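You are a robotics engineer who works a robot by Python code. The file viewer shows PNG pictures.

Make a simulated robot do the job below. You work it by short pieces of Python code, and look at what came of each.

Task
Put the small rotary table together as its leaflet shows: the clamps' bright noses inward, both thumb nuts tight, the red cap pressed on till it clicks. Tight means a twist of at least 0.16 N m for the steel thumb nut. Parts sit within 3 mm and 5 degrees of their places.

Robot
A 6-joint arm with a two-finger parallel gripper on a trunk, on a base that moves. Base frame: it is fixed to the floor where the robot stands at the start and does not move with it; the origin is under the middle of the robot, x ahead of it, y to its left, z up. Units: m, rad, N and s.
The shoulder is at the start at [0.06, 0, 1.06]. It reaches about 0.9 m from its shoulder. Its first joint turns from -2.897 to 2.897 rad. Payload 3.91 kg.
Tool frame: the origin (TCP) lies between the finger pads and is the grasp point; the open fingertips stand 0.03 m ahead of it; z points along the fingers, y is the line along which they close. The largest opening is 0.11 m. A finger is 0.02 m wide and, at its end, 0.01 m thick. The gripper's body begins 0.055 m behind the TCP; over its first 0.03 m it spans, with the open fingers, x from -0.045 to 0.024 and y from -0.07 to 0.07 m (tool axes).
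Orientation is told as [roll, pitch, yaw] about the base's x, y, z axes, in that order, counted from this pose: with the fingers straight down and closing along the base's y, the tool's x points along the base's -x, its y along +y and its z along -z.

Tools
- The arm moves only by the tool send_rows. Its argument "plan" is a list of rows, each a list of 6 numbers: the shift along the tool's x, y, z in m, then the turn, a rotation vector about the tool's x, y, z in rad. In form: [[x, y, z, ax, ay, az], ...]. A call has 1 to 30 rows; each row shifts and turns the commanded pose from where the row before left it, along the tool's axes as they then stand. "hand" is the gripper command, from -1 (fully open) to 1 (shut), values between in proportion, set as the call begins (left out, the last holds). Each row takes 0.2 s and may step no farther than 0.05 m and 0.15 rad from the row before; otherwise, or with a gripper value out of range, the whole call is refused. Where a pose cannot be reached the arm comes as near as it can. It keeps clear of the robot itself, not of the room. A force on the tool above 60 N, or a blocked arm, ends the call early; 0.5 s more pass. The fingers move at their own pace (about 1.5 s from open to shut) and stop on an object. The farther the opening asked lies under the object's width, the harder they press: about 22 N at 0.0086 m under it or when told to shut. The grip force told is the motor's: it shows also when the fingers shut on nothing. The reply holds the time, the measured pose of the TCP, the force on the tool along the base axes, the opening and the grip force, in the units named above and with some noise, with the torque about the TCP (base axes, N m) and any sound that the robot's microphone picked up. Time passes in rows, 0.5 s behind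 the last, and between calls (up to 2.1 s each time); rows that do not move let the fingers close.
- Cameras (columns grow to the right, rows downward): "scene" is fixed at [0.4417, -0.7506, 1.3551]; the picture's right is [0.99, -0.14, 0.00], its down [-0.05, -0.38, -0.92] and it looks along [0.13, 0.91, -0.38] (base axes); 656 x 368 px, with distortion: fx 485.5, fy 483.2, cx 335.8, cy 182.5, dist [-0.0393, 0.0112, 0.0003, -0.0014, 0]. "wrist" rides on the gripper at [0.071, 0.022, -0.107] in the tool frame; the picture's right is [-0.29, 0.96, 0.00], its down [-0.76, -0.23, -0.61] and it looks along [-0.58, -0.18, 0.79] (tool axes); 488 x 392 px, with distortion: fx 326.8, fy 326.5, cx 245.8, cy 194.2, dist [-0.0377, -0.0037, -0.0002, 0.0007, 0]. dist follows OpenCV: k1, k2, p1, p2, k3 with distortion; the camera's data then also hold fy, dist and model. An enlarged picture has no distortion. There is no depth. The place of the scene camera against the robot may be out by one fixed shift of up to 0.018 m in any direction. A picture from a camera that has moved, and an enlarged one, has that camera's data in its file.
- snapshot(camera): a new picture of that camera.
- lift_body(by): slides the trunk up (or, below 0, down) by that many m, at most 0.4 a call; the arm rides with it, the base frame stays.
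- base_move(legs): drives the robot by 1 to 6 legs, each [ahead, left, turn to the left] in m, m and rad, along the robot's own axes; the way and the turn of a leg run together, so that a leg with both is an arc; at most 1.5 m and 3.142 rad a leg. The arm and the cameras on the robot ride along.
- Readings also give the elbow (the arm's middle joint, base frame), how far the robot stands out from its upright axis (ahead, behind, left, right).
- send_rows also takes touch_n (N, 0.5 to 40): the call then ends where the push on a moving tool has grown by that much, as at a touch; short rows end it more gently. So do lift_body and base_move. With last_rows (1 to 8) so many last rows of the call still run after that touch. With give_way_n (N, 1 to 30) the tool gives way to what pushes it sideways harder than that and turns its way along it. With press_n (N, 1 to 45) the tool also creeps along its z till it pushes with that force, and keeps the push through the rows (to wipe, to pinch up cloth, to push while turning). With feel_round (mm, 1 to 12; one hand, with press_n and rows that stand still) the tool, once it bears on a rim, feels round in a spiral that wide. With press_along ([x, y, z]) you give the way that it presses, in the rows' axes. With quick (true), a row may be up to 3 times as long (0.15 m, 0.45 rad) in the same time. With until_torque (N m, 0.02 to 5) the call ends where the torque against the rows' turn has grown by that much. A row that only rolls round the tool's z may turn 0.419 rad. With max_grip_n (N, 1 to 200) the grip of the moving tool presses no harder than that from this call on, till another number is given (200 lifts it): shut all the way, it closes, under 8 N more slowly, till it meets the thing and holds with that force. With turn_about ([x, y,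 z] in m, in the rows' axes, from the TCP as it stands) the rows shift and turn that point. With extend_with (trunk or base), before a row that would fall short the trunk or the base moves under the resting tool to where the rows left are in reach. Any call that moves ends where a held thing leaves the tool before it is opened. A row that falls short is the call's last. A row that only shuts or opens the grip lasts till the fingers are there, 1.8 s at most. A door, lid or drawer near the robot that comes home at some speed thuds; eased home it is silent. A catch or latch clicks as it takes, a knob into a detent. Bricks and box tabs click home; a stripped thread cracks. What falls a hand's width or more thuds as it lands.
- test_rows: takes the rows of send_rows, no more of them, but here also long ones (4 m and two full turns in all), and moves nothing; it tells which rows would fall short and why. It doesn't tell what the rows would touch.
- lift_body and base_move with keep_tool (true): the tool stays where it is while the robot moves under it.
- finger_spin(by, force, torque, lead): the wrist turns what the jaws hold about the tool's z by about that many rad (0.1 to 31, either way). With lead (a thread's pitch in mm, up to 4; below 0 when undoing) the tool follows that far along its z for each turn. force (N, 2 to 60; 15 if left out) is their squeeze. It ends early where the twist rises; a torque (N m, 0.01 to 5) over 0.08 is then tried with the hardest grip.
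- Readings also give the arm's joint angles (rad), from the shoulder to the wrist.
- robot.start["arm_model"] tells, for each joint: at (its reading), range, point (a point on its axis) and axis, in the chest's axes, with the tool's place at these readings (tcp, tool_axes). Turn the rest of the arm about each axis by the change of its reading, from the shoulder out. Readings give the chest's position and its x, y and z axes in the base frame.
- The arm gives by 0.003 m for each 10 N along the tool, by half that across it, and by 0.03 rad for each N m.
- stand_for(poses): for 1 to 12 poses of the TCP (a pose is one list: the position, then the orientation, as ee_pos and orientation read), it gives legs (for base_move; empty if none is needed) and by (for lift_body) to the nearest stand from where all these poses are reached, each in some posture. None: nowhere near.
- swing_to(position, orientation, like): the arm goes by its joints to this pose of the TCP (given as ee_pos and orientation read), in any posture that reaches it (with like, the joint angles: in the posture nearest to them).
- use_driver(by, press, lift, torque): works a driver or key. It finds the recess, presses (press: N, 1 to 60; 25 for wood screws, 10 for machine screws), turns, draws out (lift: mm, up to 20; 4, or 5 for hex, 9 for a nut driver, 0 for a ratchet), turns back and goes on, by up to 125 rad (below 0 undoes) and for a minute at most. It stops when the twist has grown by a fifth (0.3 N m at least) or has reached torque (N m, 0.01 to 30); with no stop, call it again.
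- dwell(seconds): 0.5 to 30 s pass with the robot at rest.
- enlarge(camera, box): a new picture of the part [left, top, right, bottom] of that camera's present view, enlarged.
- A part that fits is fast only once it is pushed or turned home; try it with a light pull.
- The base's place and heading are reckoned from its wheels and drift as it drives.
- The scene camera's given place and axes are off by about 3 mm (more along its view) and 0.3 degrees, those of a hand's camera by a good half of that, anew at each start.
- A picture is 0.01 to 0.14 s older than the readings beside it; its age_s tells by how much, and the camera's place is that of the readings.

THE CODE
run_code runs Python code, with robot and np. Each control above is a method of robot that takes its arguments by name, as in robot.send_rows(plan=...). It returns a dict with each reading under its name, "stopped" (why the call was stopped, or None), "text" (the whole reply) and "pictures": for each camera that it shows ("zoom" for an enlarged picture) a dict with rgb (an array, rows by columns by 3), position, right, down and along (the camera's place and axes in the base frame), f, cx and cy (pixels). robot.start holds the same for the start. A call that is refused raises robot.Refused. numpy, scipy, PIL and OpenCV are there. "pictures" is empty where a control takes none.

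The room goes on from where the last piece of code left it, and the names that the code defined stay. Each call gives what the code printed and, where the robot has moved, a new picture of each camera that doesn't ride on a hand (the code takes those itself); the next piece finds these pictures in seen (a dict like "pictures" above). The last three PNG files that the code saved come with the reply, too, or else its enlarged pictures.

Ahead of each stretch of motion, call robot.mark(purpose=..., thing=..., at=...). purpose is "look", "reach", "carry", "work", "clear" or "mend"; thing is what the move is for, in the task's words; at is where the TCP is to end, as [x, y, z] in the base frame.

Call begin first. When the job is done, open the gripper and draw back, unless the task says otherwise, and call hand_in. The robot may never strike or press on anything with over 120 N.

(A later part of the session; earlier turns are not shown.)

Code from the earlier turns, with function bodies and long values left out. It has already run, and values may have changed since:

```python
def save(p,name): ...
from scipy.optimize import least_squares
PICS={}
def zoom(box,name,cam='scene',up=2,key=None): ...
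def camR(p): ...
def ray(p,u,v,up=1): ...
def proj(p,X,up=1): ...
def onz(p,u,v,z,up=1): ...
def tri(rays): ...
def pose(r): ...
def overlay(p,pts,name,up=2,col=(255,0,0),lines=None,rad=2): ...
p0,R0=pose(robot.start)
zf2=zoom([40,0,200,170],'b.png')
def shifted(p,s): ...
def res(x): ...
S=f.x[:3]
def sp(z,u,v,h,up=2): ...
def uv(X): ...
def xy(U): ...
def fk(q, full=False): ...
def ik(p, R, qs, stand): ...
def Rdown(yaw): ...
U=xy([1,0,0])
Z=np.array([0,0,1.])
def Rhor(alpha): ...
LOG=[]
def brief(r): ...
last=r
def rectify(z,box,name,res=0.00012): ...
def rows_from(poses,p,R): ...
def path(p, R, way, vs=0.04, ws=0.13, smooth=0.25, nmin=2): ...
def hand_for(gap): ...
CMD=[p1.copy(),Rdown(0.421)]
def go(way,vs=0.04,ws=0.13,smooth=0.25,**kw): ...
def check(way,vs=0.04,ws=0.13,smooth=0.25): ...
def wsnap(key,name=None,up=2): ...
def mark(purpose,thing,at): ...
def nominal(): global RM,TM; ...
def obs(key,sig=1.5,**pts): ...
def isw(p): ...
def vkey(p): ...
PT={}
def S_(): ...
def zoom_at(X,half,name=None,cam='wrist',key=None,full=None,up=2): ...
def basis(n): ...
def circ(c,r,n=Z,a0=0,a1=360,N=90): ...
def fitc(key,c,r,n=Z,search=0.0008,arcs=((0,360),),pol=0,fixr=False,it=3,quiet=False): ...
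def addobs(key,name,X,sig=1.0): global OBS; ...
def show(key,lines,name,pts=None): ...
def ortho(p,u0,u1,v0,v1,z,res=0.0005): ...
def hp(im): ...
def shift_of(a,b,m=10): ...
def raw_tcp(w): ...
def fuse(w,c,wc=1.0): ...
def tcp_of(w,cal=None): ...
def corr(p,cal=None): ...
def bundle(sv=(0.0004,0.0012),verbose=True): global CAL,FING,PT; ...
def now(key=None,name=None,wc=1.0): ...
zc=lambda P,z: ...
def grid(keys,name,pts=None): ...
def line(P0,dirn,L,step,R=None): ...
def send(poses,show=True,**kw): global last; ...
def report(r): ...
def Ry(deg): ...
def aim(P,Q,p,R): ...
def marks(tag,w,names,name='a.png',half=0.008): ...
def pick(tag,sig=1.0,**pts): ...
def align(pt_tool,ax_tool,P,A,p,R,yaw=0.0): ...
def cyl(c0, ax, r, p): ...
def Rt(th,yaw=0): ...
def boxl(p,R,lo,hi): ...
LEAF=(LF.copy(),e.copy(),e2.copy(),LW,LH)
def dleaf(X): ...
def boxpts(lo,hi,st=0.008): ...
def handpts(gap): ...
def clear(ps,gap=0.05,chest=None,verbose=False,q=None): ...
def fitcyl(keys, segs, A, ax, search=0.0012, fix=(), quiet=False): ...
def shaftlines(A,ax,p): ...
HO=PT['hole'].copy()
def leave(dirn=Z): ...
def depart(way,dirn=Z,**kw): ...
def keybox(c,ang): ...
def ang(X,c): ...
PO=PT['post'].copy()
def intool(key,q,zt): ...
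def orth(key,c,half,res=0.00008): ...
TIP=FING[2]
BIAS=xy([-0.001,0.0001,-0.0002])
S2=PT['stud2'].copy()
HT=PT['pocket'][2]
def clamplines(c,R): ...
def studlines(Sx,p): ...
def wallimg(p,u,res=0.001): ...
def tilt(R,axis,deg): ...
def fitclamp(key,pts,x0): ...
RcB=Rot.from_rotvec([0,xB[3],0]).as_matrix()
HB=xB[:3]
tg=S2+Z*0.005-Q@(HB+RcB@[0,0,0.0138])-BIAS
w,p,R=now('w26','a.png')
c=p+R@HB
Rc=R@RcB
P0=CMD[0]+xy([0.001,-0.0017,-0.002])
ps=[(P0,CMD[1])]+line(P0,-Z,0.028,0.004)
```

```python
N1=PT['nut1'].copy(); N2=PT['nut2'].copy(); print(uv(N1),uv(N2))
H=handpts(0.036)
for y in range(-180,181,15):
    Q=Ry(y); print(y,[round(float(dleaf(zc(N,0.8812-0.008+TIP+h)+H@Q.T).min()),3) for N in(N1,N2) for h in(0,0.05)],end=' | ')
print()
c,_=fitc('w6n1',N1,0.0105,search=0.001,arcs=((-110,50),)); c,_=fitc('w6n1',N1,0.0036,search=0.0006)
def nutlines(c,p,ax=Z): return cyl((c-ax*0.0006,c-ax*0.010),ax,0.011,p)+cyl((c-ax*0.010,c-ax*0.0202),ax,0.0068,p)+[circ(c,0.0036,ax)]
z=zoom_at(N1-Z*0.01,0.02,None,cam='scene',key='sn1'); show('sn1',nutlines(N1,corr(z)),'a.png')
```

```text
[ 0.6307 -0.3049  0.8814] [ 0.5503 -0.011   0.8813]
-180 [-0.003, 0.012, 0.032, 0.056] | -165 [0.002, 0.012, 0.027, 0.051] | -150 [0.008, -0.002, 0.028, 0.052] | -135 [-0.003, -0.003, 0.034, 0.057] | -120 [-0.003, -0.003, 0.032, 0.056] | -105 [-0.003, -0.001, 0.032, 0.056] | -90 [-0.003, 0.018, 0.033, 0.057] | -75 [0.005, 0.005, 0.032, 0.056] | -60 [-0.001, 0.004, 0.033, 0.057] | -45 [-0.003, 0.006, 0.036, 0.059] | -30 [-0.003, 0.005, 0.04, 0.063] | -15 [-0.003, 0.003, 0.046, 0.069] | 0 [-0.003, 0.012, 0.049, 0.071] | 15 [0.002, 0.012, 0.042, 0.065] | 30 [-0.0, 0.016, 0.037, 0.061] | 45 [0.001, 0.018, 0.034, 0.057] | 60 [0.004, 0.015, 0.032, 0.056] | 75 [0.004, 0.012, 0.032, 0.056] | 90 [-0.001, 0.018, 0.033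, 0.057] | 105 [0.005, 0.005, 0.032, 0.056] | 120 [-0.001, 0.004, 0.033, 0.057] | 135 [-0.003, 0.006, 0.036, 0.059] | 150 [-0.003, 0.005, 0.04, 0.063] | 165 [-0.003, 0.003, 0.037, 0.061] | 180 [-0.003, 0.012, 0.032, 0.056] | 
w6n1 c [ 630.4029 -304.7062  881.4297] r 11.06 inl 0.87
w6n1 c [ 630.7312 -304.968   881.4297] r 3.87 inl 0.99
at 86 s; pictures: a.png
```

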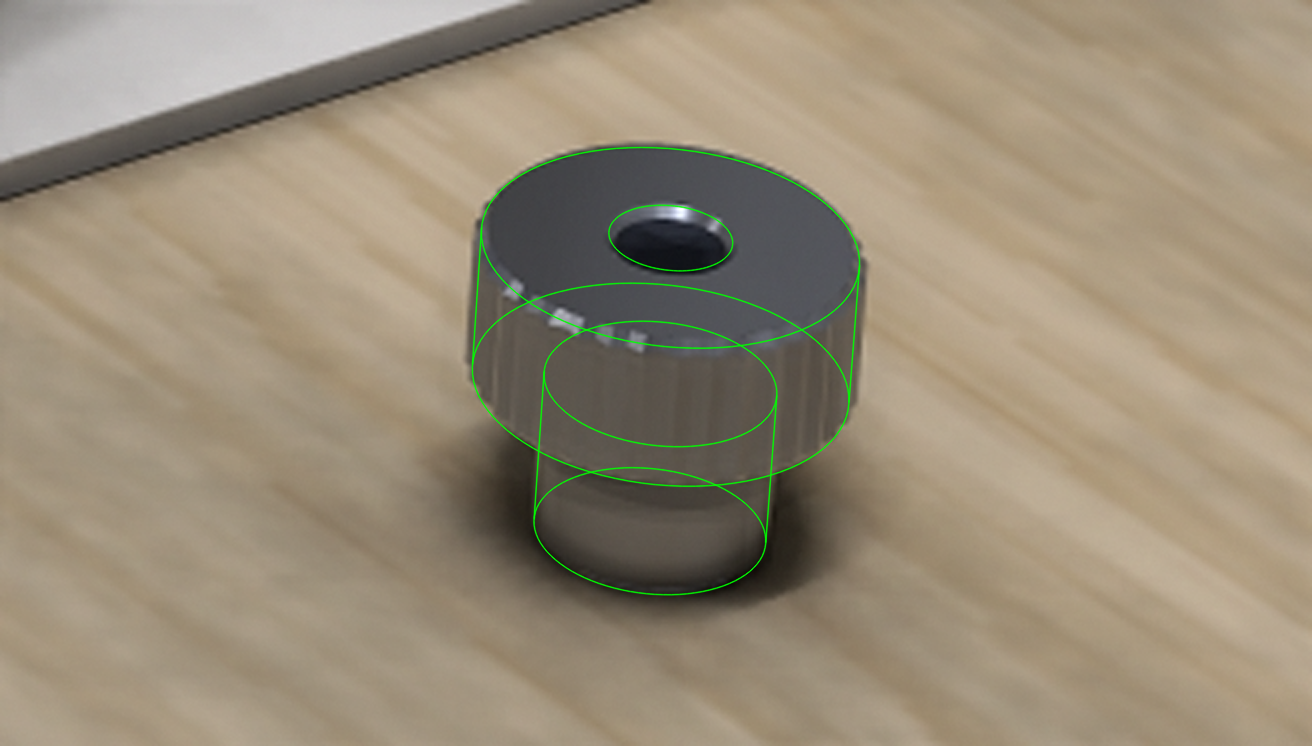

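```python
z_=shifted(zf2,S)
for q in((735,233),(712,53),(757,220),(738,55)):
    o,d=ray(z_,*q,2); o=R0.T@(o-p0); d=R0.T@d; print(q,o+d*(-0.045-o[0])/d[0])
# leaflet's right edge from three views
def edge_res(x):
    A=xy([x[0],x[1],0.87]); B=xy([x[2],x[3],1.12]); out=[]
    for k,qs in (('sleaf2',[(213,634),(532,0)]),('sleaf1',[(1203,544),(1098,745)]),('w10cb',[(568,0),(153,783)]),('w10',[(192,253),(30,590)]),('w6',[(341,377),(338,440)]),('w2',[(596,353),(614,470)])):
        for q in qs:
            o,d=ray(corr(PICS[k]),*q,2); n=np.cross(d,B-A); out.append((A-o)@n/np.linalg.norm(n)*1000)
    return np.array(out)
s=least_squares(edge_res,[0.597,-0.253,0.738,-0.265],x_scale=1e-3); print(s.x,np.round(s.fun,1))
A=xy([s.x[0],s.x[1],0.87]); B=xy([s.x[2],s.x[3],1.12]); e2n=(B-A)/np.linalg.norm(B-A)
print('old at .966',uv(LEAF[0]+LEAF[2]*(0.966-0.861)/LEAF[2][2]),'new',uv(A+e2n*(0.966-0.87)/e2n[2]))
LEAF=(A-e2n*0.01,LEAF[1],e2n,LEAF[3],LEAF[4])
zoom_at(CMD[0]+Z*0.08,0.075,None,cam='scene',key='s27g'); pn,Rn=pose(last)
cc=pn+Rn@np.array([0.0805,0.0243,-0.117])
show('s27g',boxl(pn,Rn,(-.045,-.02,-.102),(-.023,.02,-.064))+boxl(pn,Rn,(-.023,-.051,-.073),(.023,.051,-.055))+boxl(pn,Rn,(-.025,-.05,-.105),(.025,.05,-.073))+[circ(cc,0.02,cc-corr(PICS['s27g'])['position'])],'a.png')
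```

```text
(735, 233) [-0.045  -0.0025 -0.0649]
(712, 53) [-0.045  -0.0018 -0.1031]
(757, 220) [-0.045   0.0257 -0.0643]
(738, 55) [-0.045   0.028  -0.1012]
[ 0.5934 -0.2536  0.7385 -0.2634] [-0.1  0.3 -0.2  0.3 -0.7 -1.1  1.3  3.   0.5 -1.5  0.6 -2.3]
old at .966 [ 0.6525 -0.2574  0.966 ] new [ 0.6491 -0.2574  0.966 ]
at 86 s; pictures: a.png
```

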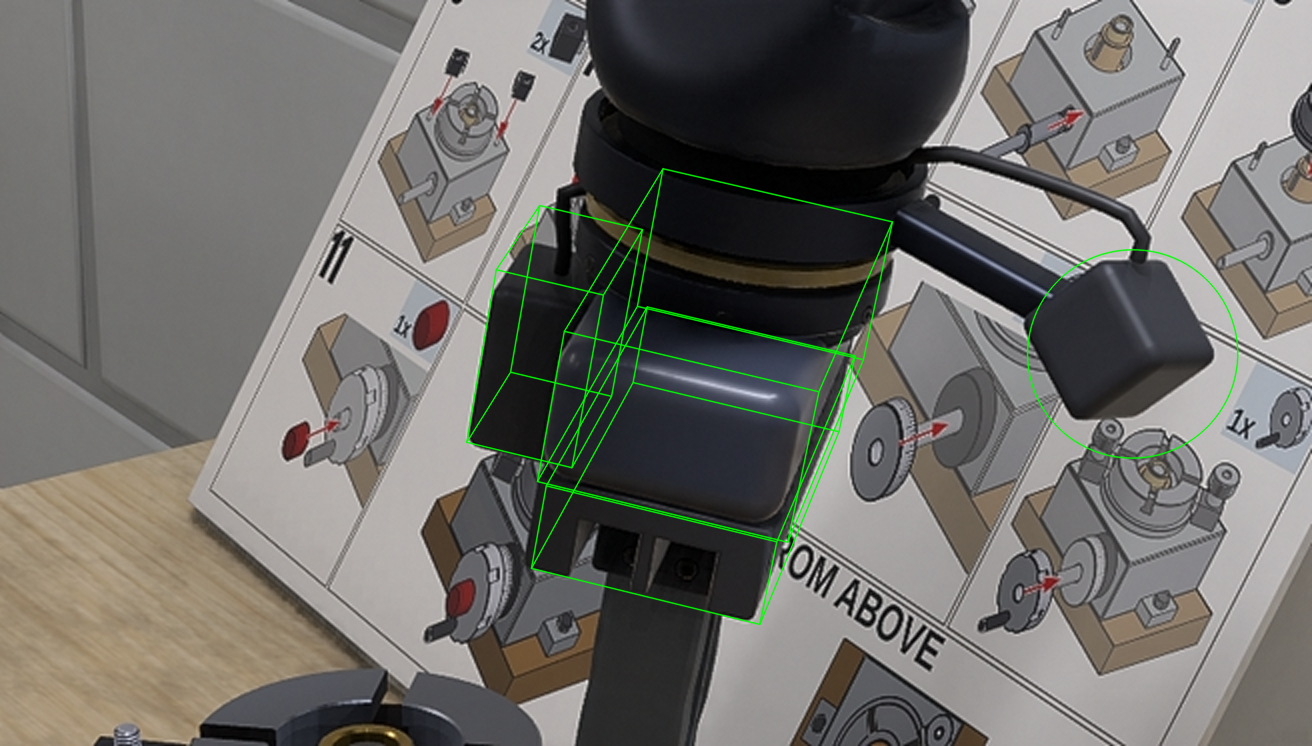

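```python
def handparts(gap,st=0.004):
    D={'rail':boxpts((-.0235,-.052,-.073),(.0235,.052,-.055),st),'body':boxpts((-.025,-.051,-.105),(.025,.051,-.073),st),'box':boxpts((-.045,-.02,-.102),(-.024,.02,-.064),st)}
    g=np.random.default_rng(0).normal(size=(400,3)); g/=np.linalg.norm(g,axis=1)[:,None]
    D['cam']=np.vstack([np.array([0.079,0.0243,-0.117])+0.02*g]+[np.array([0.079,0.0243,-0.117])*[k,k,1]+[0,0,-.013*(1-k)]+0.008*g[:60] for k in np.linspace(.4,.8,6)])
    F=[]
    for s in(1,-1): F+=[boxpts((-.011,min(s*gap/2,s*(gap/2+.011)),.008),(.011,max(s*gap/2,s*(gap/2+.011)),.0285),st),boxpts((-.012,min(s*gap/2,s*(gap/2+.015)),-.055),(.012,max(s*gap/2,s*(gap/2+.015)),.008),st)]
    D['fing']=np.vstack(F); t=np.linspace(0,2*np.pi,48)
    D['wrist']=np.vstack([np.stack([r*np.cos(t),r*np.sin(t),np.full(48,z)],1) for z in np.arange(-.22,-.104,.005) for r in([.035] if z>-.14 else [.04])])
    return D
def handpts(gap): return np.vstack(list(handparts(gap,0.007).values()))
def dleaf(X):
    F,e,e2,LW,LH=LEAF; n=np.cross(e,e2); n=n*np.sign(n@U); Y=X-F; s=np.clip(Y@e,0,LW); t=np.clip(Y@e2,0,LH+0.005); k=np.clip(Y@n,0,0.005)
    return np.linalg.norm(Y-np.outer(s,e)-np.outer(t,e2)-np.outer(k,n),axis=1)
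D=handparts(0.036)
for y in list(range(-100,-55,5))+list(range(50,115,5))+[-160,-150]:
    Q=Ry(y); print(y,{k:round(min(float(dleaf(zc(N1,0.8812-0.008+TIP+h)+v@Q.T).min()) for h in(0,))*1000,1) for k,v in D.items()})
```

```text
-100 {'rail': 25.9, 'body': 25.5, 'box': 73.8, 'cam': 1.4, 'fing': 33.4, 'wrist': 25.7}
-95 {'rail': 25.3, 'body': 24.0, 'box': 72.9, 'cam': 1.5, 'fing': 36.1, 'wrist': 25.8}
-90 {'rail': 23.2, 'body': 20.5, 'box': 71.2, 'cam': 4.1, 'fing': 35.4, 'wrist': 25.7}
-85 {'rail': 20.4, 'body': 16.1, 'box': 69.2, 'cam': 10.1, 'fing': 33.5, 'wrist': 25.7}
-80 {'rail': 17.3, 'body': 12.1, 'box': 67.1, 'cam': 16.3, 'fing': 31.1, 'wrist': 25.8}
-75 {'rail': 13.9, 'body': 8.4, 'box': 64.8, 'cam': 22.6, 'fing': 28.5, 'wrist': 25.7}
-70 {'rail': 10.1, 'body': 5.1, 'box': 62.4, 'cam': 28.6, 'fing': 25.7, 'wrist': 25.7}
-65 {'rail': 6.4, 'body': 2.1, 'box': 59.9, 'cam': 34.6, 'fing': 23.1, 'wrist': 25.8}
-60 {'rail': 2.4, 'body': 1.3, 'box': 57.3, 'cam': 40.6, 'fing': 20.7, 'wrist': 25.7}
50 {'rail': 20.3, 'body': 24.7, 'box': 3.0, 'cam': 87.4, 'fing': 19.4, 'wrist': 25.8}
55 {'rail': 22.2, 'body': 25.9, 'box': 4.2, 'cam': 88.0, 'fing': 21.2, 'wrist': 25.7}
60 {'rail': 23.7, 'body': 26.7, 'box': 5.1, 'cam': 88.4, 'fing': 23.3, 'wrist': 25.8}
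65 {'rail': 24.8, 'body': 27.1, 'box': 5.7, 'cam': 88.7, 'fing': 25.5, 'wrist': 25.7}
70 {'rail': 25.6, 'body': 27.0, 'box': 5.9, 'cam': 88.6, 'fing': 27.9, 'wrist': 25.7}
75 {'rail': 25.9, 'body': 26.5, 'box': 5.6, 'cam': 88.5, 'fing': 30.6, 'wrist': 25.8}
80 {'rail': 25.9, 'body': 25.5, 'box': 4.9, 'cam': 88.2, 'fing': 33.4, 'wrist': 25.7}
85 {'rail': 25.3, 'body': 24.0, 'box': 3.9, 'cam': 87.7, 'fing': 36.1, 'wrist': 25.7}
90 {'rail': 23.2, 'body': 20.5, 'box': 2.4, 'cam': 87.1, 'fing': 35.4, 'wrist': 25.8}
95 {'rail': 20.4, 'body': 16.1, 'box': 2.1, 'cam': 86.4, 'fing': 33.5, 'wrist': 25.7}
100 {'rail': 17.3, 'body': 12.1, 'box': 5.5, 'cam': 85.3, 'fing': 31.1, 'wrist': 25.7}
105 {'rail': 13.9, 'body': 8.4, 'box': 8.6, 'cam': 84.1, 'fing': 28.5, 'wrist': 25.8}
110 {'rail': 10.1, 'body': 5.1, 'box': 11.9, 'cam': 82.8, 'fing': 25.7, 'wrist': 25.7}
-160 {'rail': 4.5, 'body': 11.7, 'box': 55.8, 'cam': 27.0, 'fing': 13.5, 'wrist': 25.7}
-150 {'rail': 10.5, 'body': 17.0, 'box': 60.3, 'cam': 14.5, 'fing': 14.5, 'wrist': 25.7}
at 86 s; pictures: none, as the robot has not moved
```

```python
QN=Ry(104.5); xN=QN[:,0]; GN=zc(N1,0.8813-0.008+TIP)
pre=GN+xN*0.022+Z*0.03
way=[(CMD[0]+[0,0,0.04],CMD[1]),(xy([0.585,-0.30,0.995]),Ry(115)),(pre+Z*0.025+xN*0.006-U*0.005,QN),(pre,QN)]
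ps=depart(way,vs=0.03); clear(ps,0.036,verbose=True); clear([(pre+(GN-pre)*t,QN) for t in np.linspace(0,1,6)],0.036,verbose=True)
```

```text
[ 0.5482 -0.192   0.96  ] [-0.34  0.59  1.58  0.18  1.05 -2.11] [0.054 0.117 0.24  0.069 0.   ]
[ 0.5482 -0.192   0.9602] [-0.34  0.59  1.58  0.18  1.05 -2.11] [0.054 0.118 0.24  0.069 0.   ]
[ 0.5482 -0.192   0.9698] [-0.34  0.58  1.57  0.17  1.07 -2.11] [0.058 0.122 0.24  0.079 0.   ]
[ 0.5504 -0.1985  0.9893] [-0.33  0.54  1.56  0.16  1.12 -2.08] [0.065 0.132 0.24  0.098 0.   ]
[ 0.5567 -0.2171  0.9982] [-0.3   0.52  1.56  0.13  1.13 -2.04] [0.062 0.134 0.239 0.107 0.   ]
[ 0.5661 -0.2444  0.9975] [-0.25  0.51  1.57  0.09  1.1  -1.98] [0.05  0.13  0.232 0.107 0.   ]
[ 0.5755 -0.2722  0.9962] [-0.2   0.51  1.57  0.04  1.08 -1.93] [0.04  0.128 0.225 0.106 0.   ]
[ 0.5881 -0.296   0.9907] [-0.15  0.53  1.56  0.01  1.06 -1.87] [0.037 0.12  0.214 0.101 0.   ]
[ 0.6053 -0.3136  0.9787] [-0.11  0.58  1.52  0.    1.04 -1.82] [0.038 0.106 0.198 0.089 0.   ]
[ 0.6233 -0.3244  0.9607] [-0.09  0.65  1.48 -0.    1.02 -1.78] [0.03  0.087 0.18  0.071 0.   ]
[ 0.6349 -0.3283  0.9409] [-0.08  0.7   1.45 -0.    0.99 -1.75] [0.032 0.072 0.169 0.051 0.   ]
[ 0.6362 -0.3262  0.9317] [-0.08  0.72  1.45 -0.    0.97 -1.75] [0.027 0.066 0.168 0.042 0.   ]
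12 rows; clear: leaflet-hand 0.027 leaflet-forearm 0.066 wall 0.168 table 0.042 ikerr 0.0000 q end [-0.08  0.72  1.45 -0.    0.97 -1.75]
[ 0.6362 -0.3262  0.9317] [-0.08  0.72  1.45 -0.    0.97 -1.75] [0.027 0.066 0.168 0.042 0.   ]
[ 0.6351 -0.3219  0.9257] [-0.09  0.73  1.46 -0.    0.95 -1.74] [0.023 0.062 0.169 0.036 0.   ]
[ 0.634  -0.3176  0.9197] [-0.1   0.74  1.46 -0.    0.94 -1.73] [0.019 0.058 0.17  0.03  0.   ]
[ 0.6329 -0.3134  0.9137] [-0.11  0.75  1.47 -0.    0.92 -1.72] [0.015 0.054 0.171 0.024 0.   ]
[ 0.6318 -0.3091  0.9077] [-0.12  0.76  1.47 -0.    0.91 -1.71] [0.011 0.051 0.172 0.018 0.   ]
[ 0.6307 -0.3049  0.9017] [-0.13  0.77  1.48 -0.    0.89 -1.7 ] [0.009 0.047 0.173 0.012 0.   ]
6 rows; clear: leaflet-hand 0.009 leaflet-forearm 0.047 wall 0.168 table 0.012 ikerr 0.0000 q end [-0.13  0.77  1.48 -0.    0.89 -1.7 ]
at 86 s; pictures: none, as the robot has not moved
```

```python
mark('clear','second clamp',CMD[0]+[0,0,0.04])
mark('reach','first thumb nut',GN)
r=send(ps,hand=hand_for(0.036))
w,p,R=now('w28','a.png'); zoom_at(N1,0.02,'b.png',key='w28n',full=w); zoom_at(PO-Z*0.01,0.05,'c.png',cam='scene',key='s28');
c,_=fitc('w28n',N1,0.00387,search=0.0012)
```

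```text
t: 89.5; orientation: [0.0, 0.002, 2.25]; wrist_force: [0.2, 0.1, -0.3]; torque: [-0.01, 0.01, 0.0]; finger_gap: 0.0357; grasp_force: 0.1; joint angles: [-0.084, 0.723, 0.0, 1.454, -0.002, 0.963, -1.744] | uv [ 0.6359 -0.3264  0.931 ] | chest z 1.0587
tcp uv [ 0.6355 -0.3265  0.9313] vs cmd mm [-0.7241 -0.2872 -0.3587] rot mrad [-2.4787 -0.8972 -2.0948]
w28n c [ 630.6378 -305.277   881.4297] r 3.89 inl 0.97
at 90 s; pictures: scene, a.png, b.png, c.png
```

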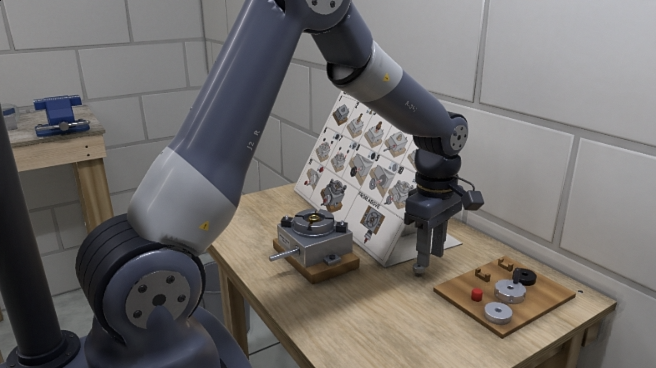

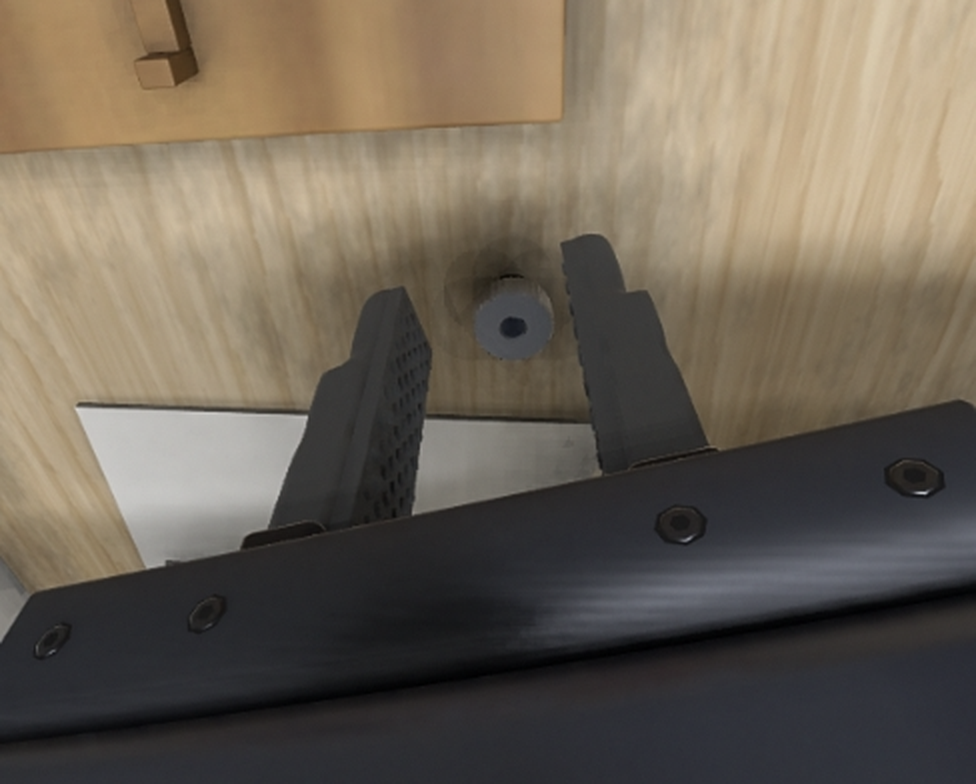

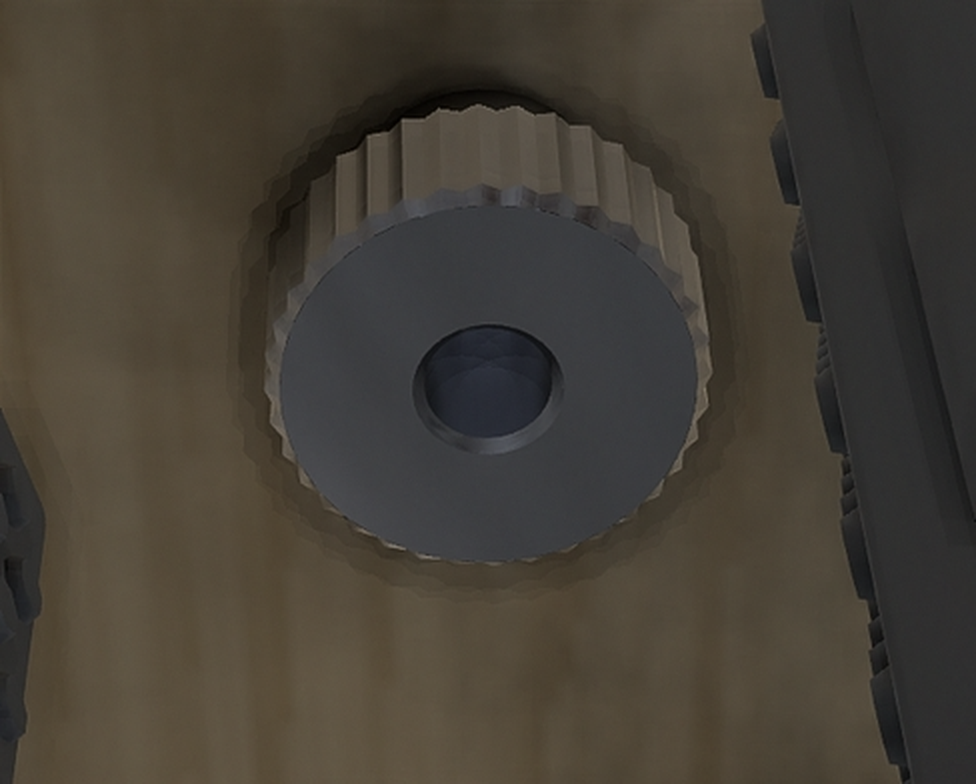

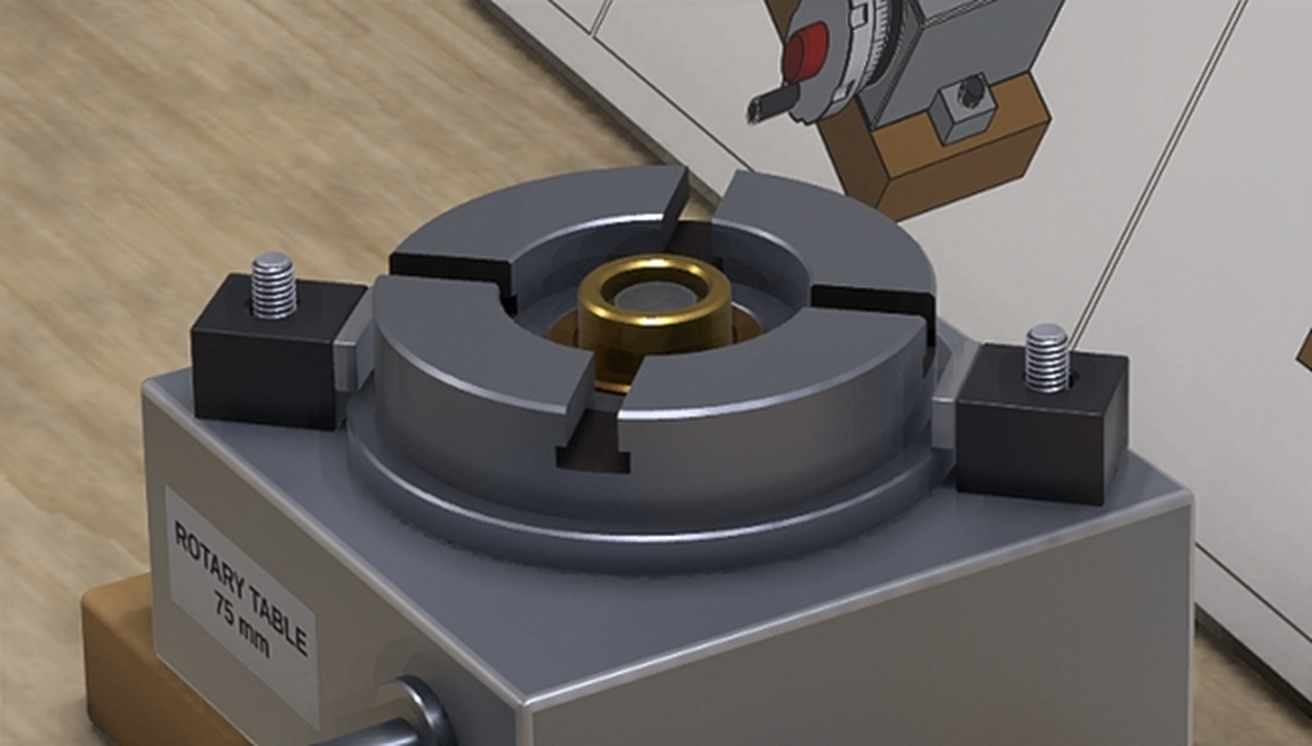

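```python
GN=zc(c,0.8814-0.0085+TIP); P1=aim(GN,CMD[1],p,R)[0]
r=go([(P1,CMD[1])],vs=0.01,touch_n=4)
if not r['stopped']:
    r=send([tuple(CMD)],hand=1.0)
w,p,R=now('w29'); zoom_at(N1,0.02,'b.png',key='w29n',full=w); zoom_at(N1+Z*0.06,0.08,'c.png',cam='scene',key='s29');
c,_=fitc('w29n',N1,0.00387,search=0.0012); HN=R.T@(c-p); print(HN); pN,RN=p.copy(),R.copy()
```

```text
t: 91.7; orientation: [0.0, 0.004, 2.251]; wrist_force: [-0.3, -0.5, -0.2]; torque: [-0.03, -0.01, -0.06]; finger_gap: 0.0357; grasp_force: 0.0; joint angles: [-0.131, 0.77, 0.0, 1.482, -0.003, 0.887, -1.696] | uv [ 0.6314 -0.3034  0.9023] | chest z 1.0587
t: 92.4; orientation: [0.0, 0.004, 2.251]; wrist_force: [0.3, -0.6, 1.4]; mean force: [0.29, -0.19, 0.73]; torque: [-0.03, -0.02, 0.0]; finger_gap: 0.0217; grasp_force: 21.9; joint angles: [-0.131, 0.77, 0.0, 1.482, -0.003, 0.888, -1.695] | uv [ 0.6315 -0.3036  0.9027] | chest z 1.0588
tcp uv [ 0.6311 -0.3045  0.902 ] vs cmd mm [-0.3061  0.46    0.3502] rot mrad [-2.0811 -1.8456 -1.5895]
w29n c [ 631.2506 -305.4354  881.4297] r 3.87 inl 0.72
[0.0009 0.     0.0205]
at 92 s; pictures: scene, b.png, c.png
```

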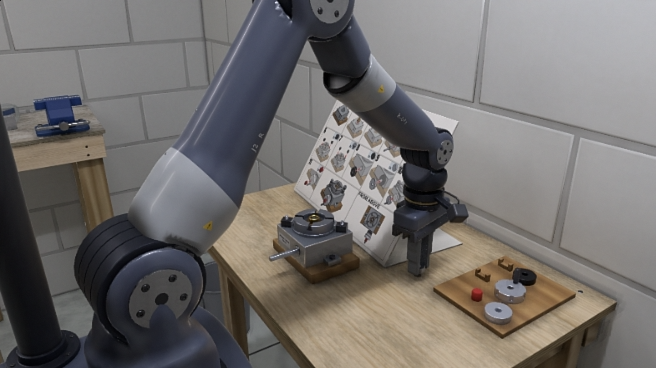

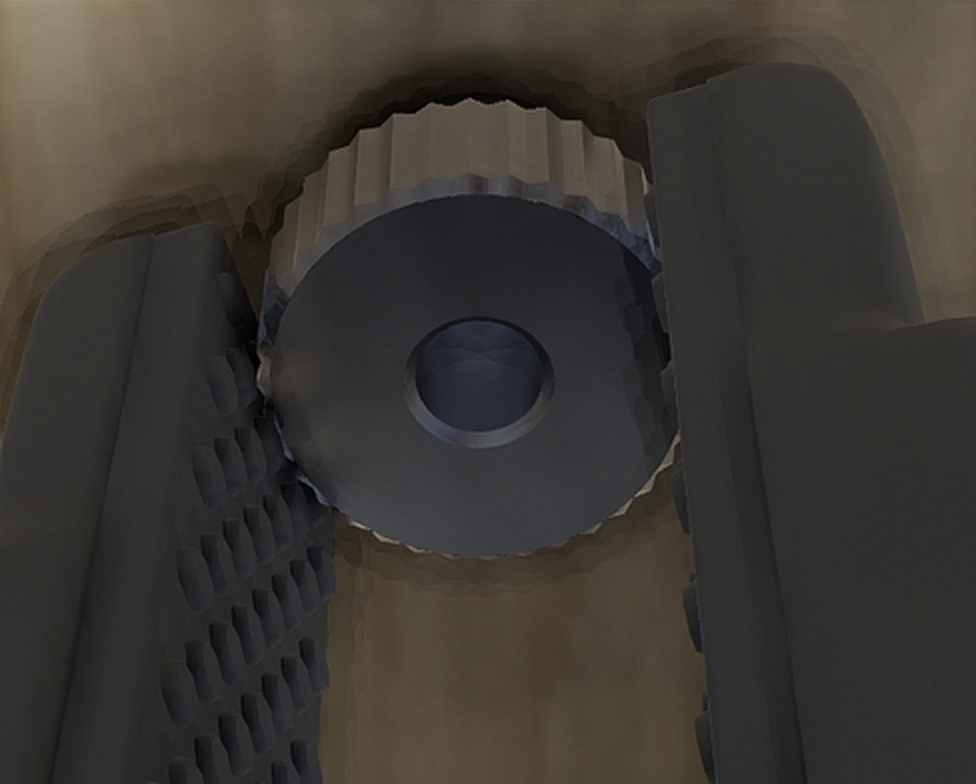

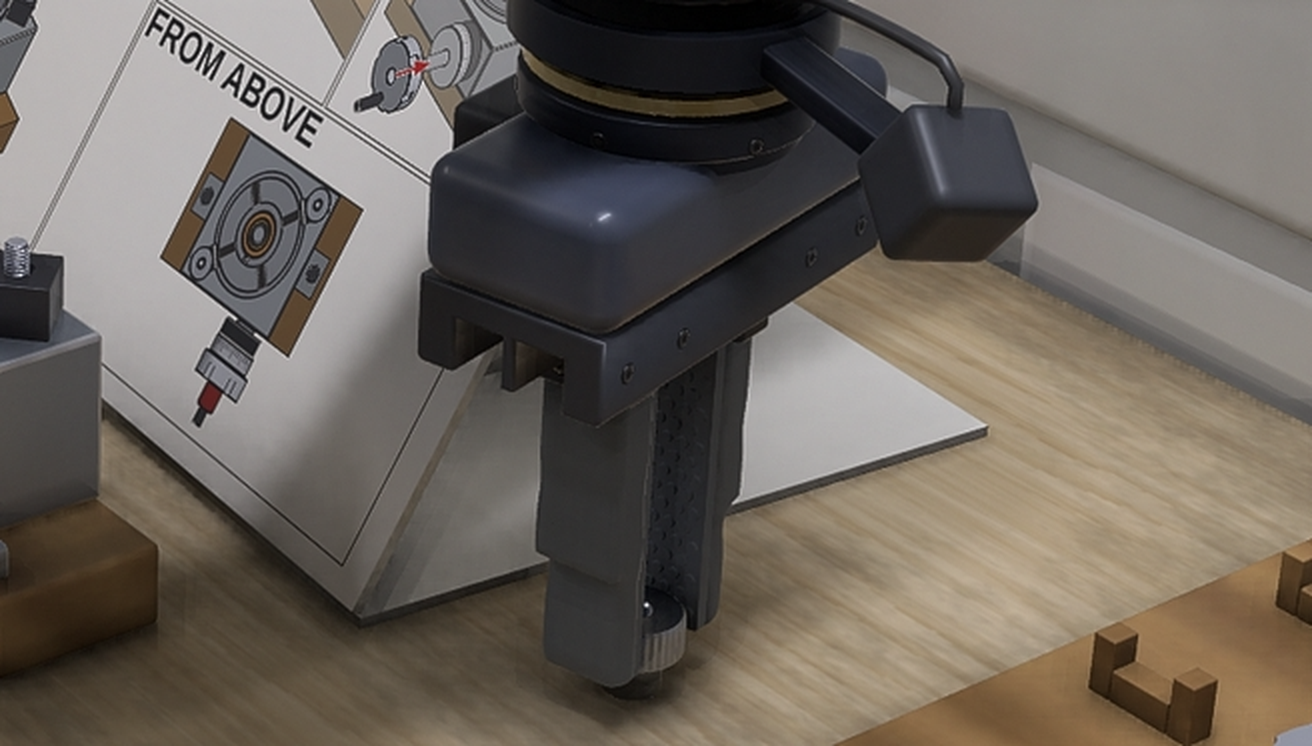

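```python
axN=RN.T@(-Z); tg=S2+Z*0.004-QN@(HN+[0,0,0.0203])-BIAS
way=[(CMD[0]+Z*0.025+xN*0.008-U*0.006,QN),(xy([0.585,-0.285,0.995]),QN),(tg+[0,0,0.016],QN),(tg,QN)]
ps=path(*CMD,way,vs=0.026); clear(ps,0.022,verbose=True)
mark('carry','first thumb nut',tg-Z*0.004)
r=send(ps)
w,p,R=now('w30','a.png'); zoom_at(S2,0.03,None,key='w30z',full=w); zoom_at(S2+Z*0.003,0.03,None,cam='scene',key='s30')
c=p+R@HN; an=-R@axN; print('nut bottom',uv(c-an*0.0203),'stud',uv(S2))
show('s30',nutlines(c,corr(PICS['s30']),an)+studlines(S2,corr(PICS['s30'])),'c.png'); show('w30z',nutlines(c,corr(PICS['w30z']),an)+studlines(S2,corr(PICS['w30z']))+[circ(zc(S2,HT+0.0138),0.0039)],'b.png')
```

```text
[ 0.6301 -0.3073  0.9092] [-0.12  0.76  1.48 -0.    0.91 -1.71] [0.011 0.052 0.174 0.02  0.   ]
[ 0.6234 -0.3081  0.9292] [-0.12  0.71  1.49 -0.    0.94 -1.71] [0.013 0.066 0.18  0.04  0.   ]
[ 0.6128 -0.3032  0.9501] [-0.14  0.65  1.52 -0.    0.98 -1.7 ] [0.015 0.083 0.191 0.061 0.   ]
[ 0.6003 -0.295   0.9702] [-0.16  0.59  1.54 -0.    1.01 -1.67] [0.027 0.101 0.203 0.081 0.   ]
[ 0.5884 -0.2841  0.9872] [-0.19  0.54  1.56 -0.    1.04 -1.64] [0.035 0.117 0.215 0.098 0.   ]
[ 0.5776 -0.2669  0.997 ] [-0.23  0.51  1.57 -0.    1.06 -1.6 ] [0.045 0.13  0.226 0.107 0.   ]
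[ 0.5678 -0.2445  1.0007] [-0.29  0.49  1.58 -0.    1.07 -1.54] [0.053 0.141 0.236 0.111 0.   ]
[ 0.5581 -0.2216  1.004 ] [-0.34  0.48  1.59 -0.    1.07 -1.49] [0.065 0.153 0.246 0.114 0.   ]
[ 0.5491 -0.2004  1.0052] [-0.4   0.48  1.59 -0.    1.08 -1.43] [0.075 0.163 0.255 0.116 0.   ]
[ 0.5428 -0.1854  1.0011] [-0.44  0.48  1.59 -0.    1.07 -1.39] [0.079 0.168 0.261 0.112 0.   ]
[ 0.5428 -0.1854  0.9931] [-0.44  0.5   1.6  -0.    1.04 -1.39] [0.075 0.164 0.261 0.104 0.   ]
11 rows; clear: leaflet-hand 0.011 leaflet-forearm 0.052 wall 0.174 table 0.020 ikerr 0.0000 q end [-0.44  0.5   1.6  -0.    1.04 -1.39]
t: 95.2; orientation: [0.0, 0.004, 2.251]; wrist_force: [-1.3, -1.0, -0.4]; torque: [0.02, 0.01, -0.04]; finger_gap: 0.0217; grasp_force: 22.3; joint angles: [-0.442, 0.496, 0.0, 1.606, -0.003, 1.04, -1.386] | uv [ 0.5428 -0.1852  0.992 ] | chest z 1.0587
tcp uv [ 0.5422 -0.1847  0.993 ] vs cmd mm [-0.6016  0.6839 -0.1268] rot mrad [-2.9045 -1.7565 -1.4839]
nut bottom [ 0.5423 -0.1856  0.9521] stud [ 0.5419 -0.1861  0.948 ]
at 95 s; pictures: scene, a.png, c.png, b.png
```

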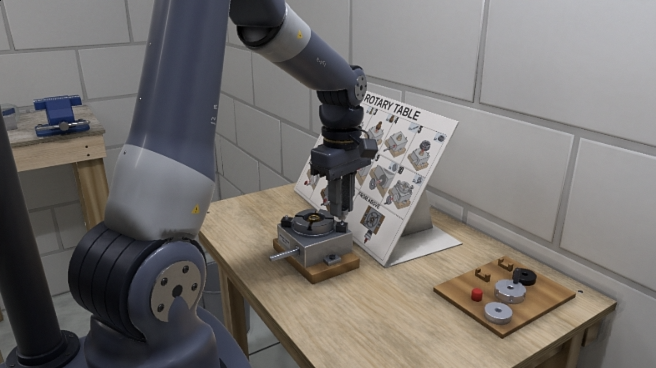

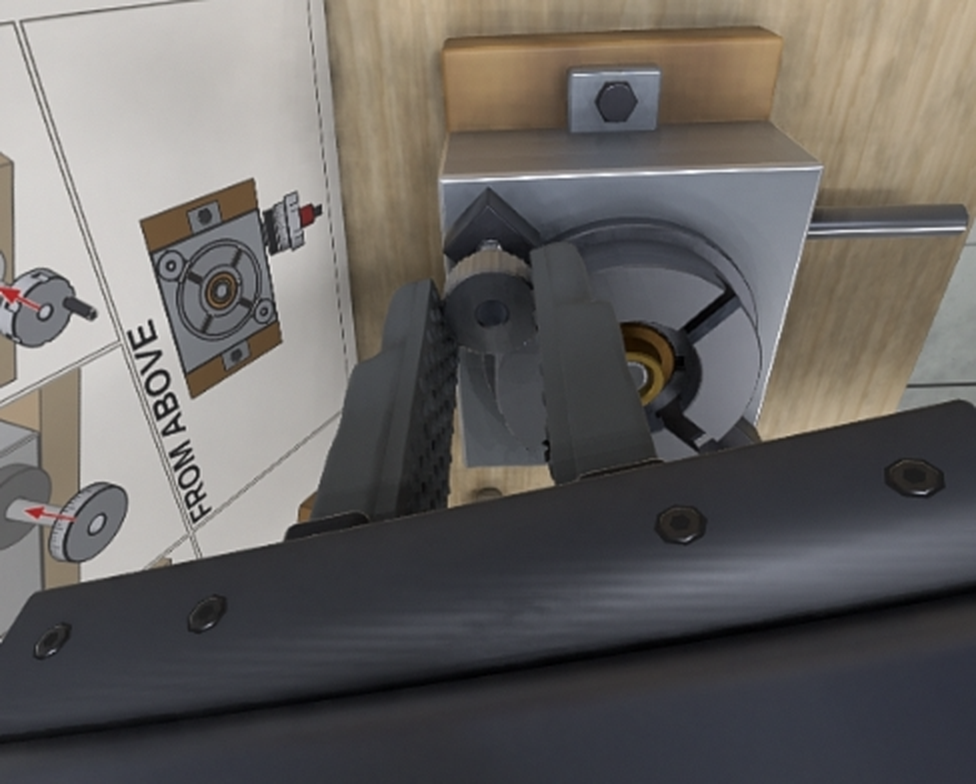

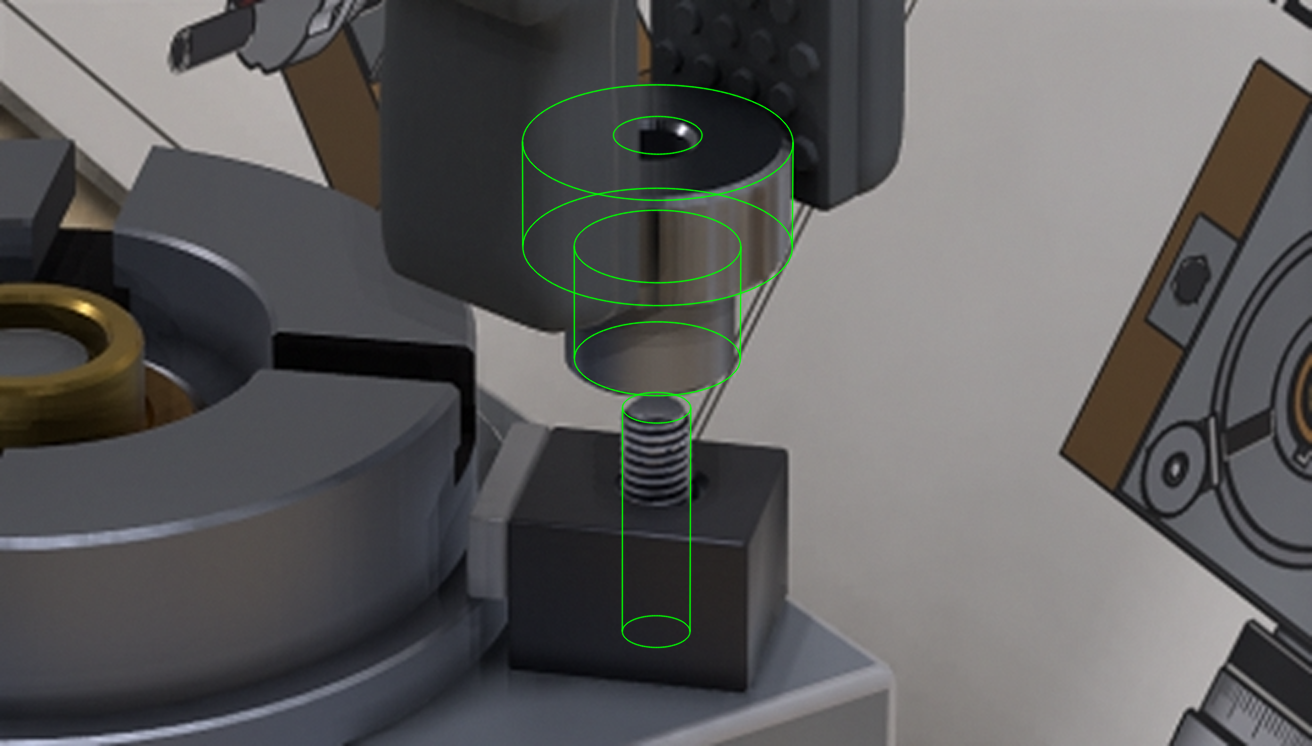

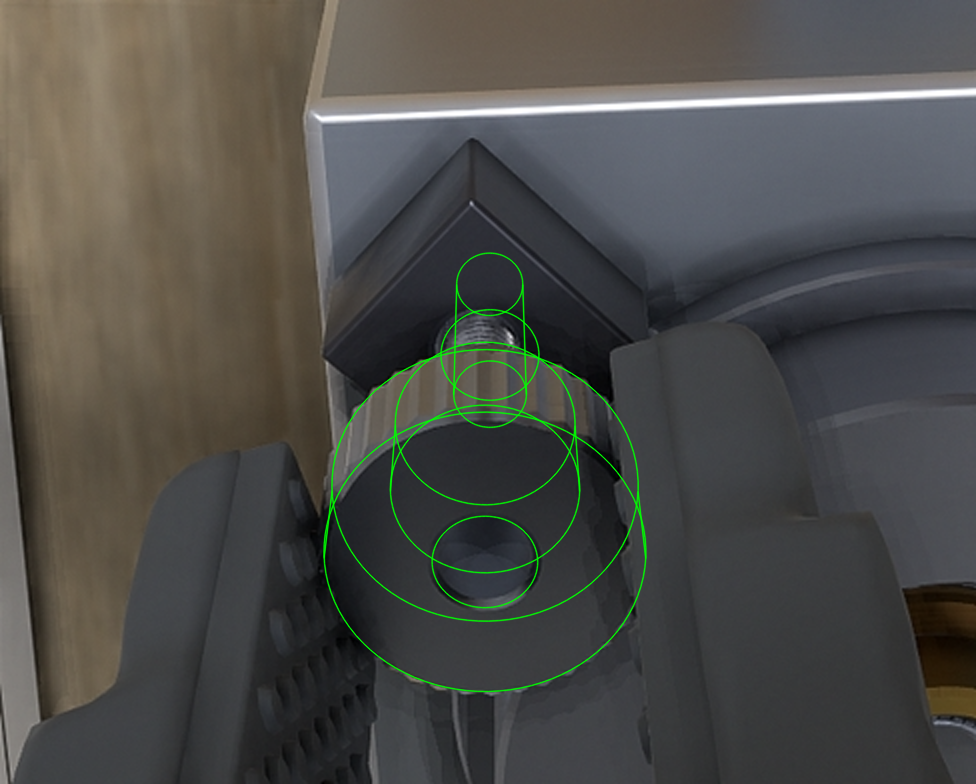

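```python
P0=CMD[0]+xy([0.0,-0.0007,-0.0015])
ps=[(P0,CMD[1])]+line(P0,-Z,0.011,0.001)
r=send(ps,touch_n=3)
w,p,R=now('w31',wc=0.0); zoom_at(S2+Z*0.003,0.03,None,cam='scene',key='s31')
c=p+R@HN; an=-R@axN; print('nut bottom',uv(c-an*0.0203),'stud',uv(S2))
show('s31',nutlines(c,corr(PICS['s31']),an)[:0]+studlines(S2,corr(PICS['s31']))[:1]+[circ(zc(S2,0.948-d),0.0071,a0=150,a1=330) for d in(0,0.002,0.004)],'c.png')
```

```text
t: 97.4; orientation: [0.0, 0.004, 2.251]; wrist_force: [0.9, 1.4, -1.0]; torque: [0.0, -0.06, -0.03]; finger_gap: 0.0217; grasp_force: 22.1; joint angles: [-0.44, 0.506, 0.0, 1.614, -0.003, 1.021, -1.386]; stopped in row 9: the force on the tool changed by as much as was asked; the commanded pose now lies on the row's line, as far along as the tool got | uv [ 0.542  -0.1855  0.9864] | chest z 1.0587
tcp uv [ 0.5421 -0.186   0.9864] vs cmd mm [-0.6909  0.0749 -0.1753] rot mrad [-4.0456 -1.401  -1.333 ]
nut bottom [ 0.5422 -0.187   0.9456] stud [ 0.5419 -0.1861  0.948 ]
at 97 s; pictures: scene, c.png
```

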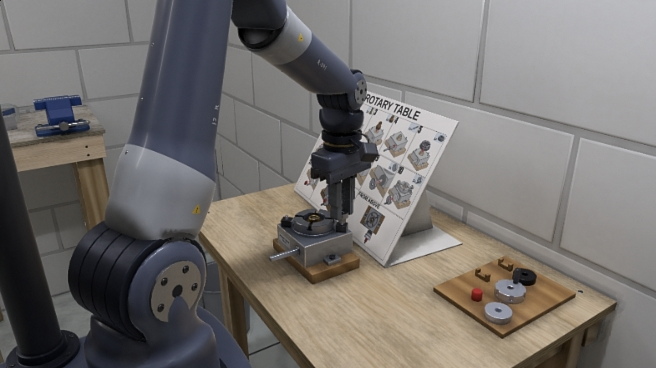

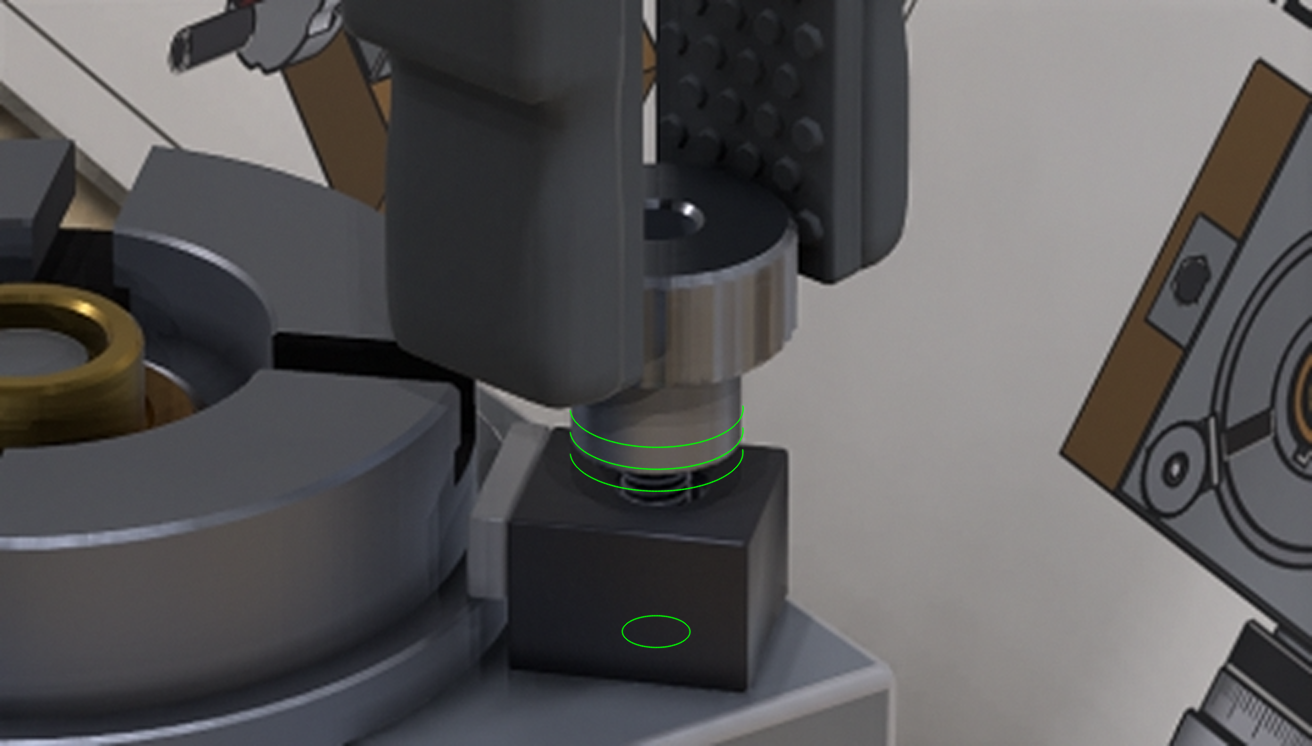

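```python
mark('work','first thumb nut',CMD[0]-Z*0.0045)
e_=np.array([0.0008,0,0.03]); axis0=CMD[0]+CMD[1]@e_; z0=uv(last['ee_pos'])[2]
rows=[[0,0,0,0,0,a] for a in [0.15,0.3]+[0.38]*9+[0.25]]
try:
    r=robot.send_rows(plan=rows,turn_about=[float(x) for x in e_],press_n=3,until_torque=0.2); last=r; LOG.append(r); print(r['text'])
except robot.Refused as ex: print('refused',ex)
zoom_at(S2+Z*0.003,0.03,'c.png',cam='scene',key='s32');
```

```text
t: 100.5
ee_pos: [0.5695, 0.0547, 0.986]
orientation: [0.004, 0.0, -1.875]
wrist_force: [2.9, 0.8, 0.8]
torque: [0.02, 0.01, 0.04]
finger_gap: 0.0217
grasp_force: 22.1
joint angles: [-0.438, 0.504, 0.0, 1.62, -0.003, 1.014, 2.735]
elbow: [0.396, -0.1509, 1.392]
joints allow a turn about the tool's z of: [0.175, -5.585]
trunk travel left (down, up): [-0.5, 0.09]
robot x, y, heading: [0.2425, -0.2873, 0.421]
stands out: [0.531, 0.296, 0.296, 0.296]
chest position: [0.2403, -0.2878, 1.0587]
chest axes: [[0.9127, 0.4085, -0.0007], [-0.4085, 0.9127, -0.0007], [0.0004, 0.0009, 1.0]]
at 100 s; pictures: scene, c.png
```

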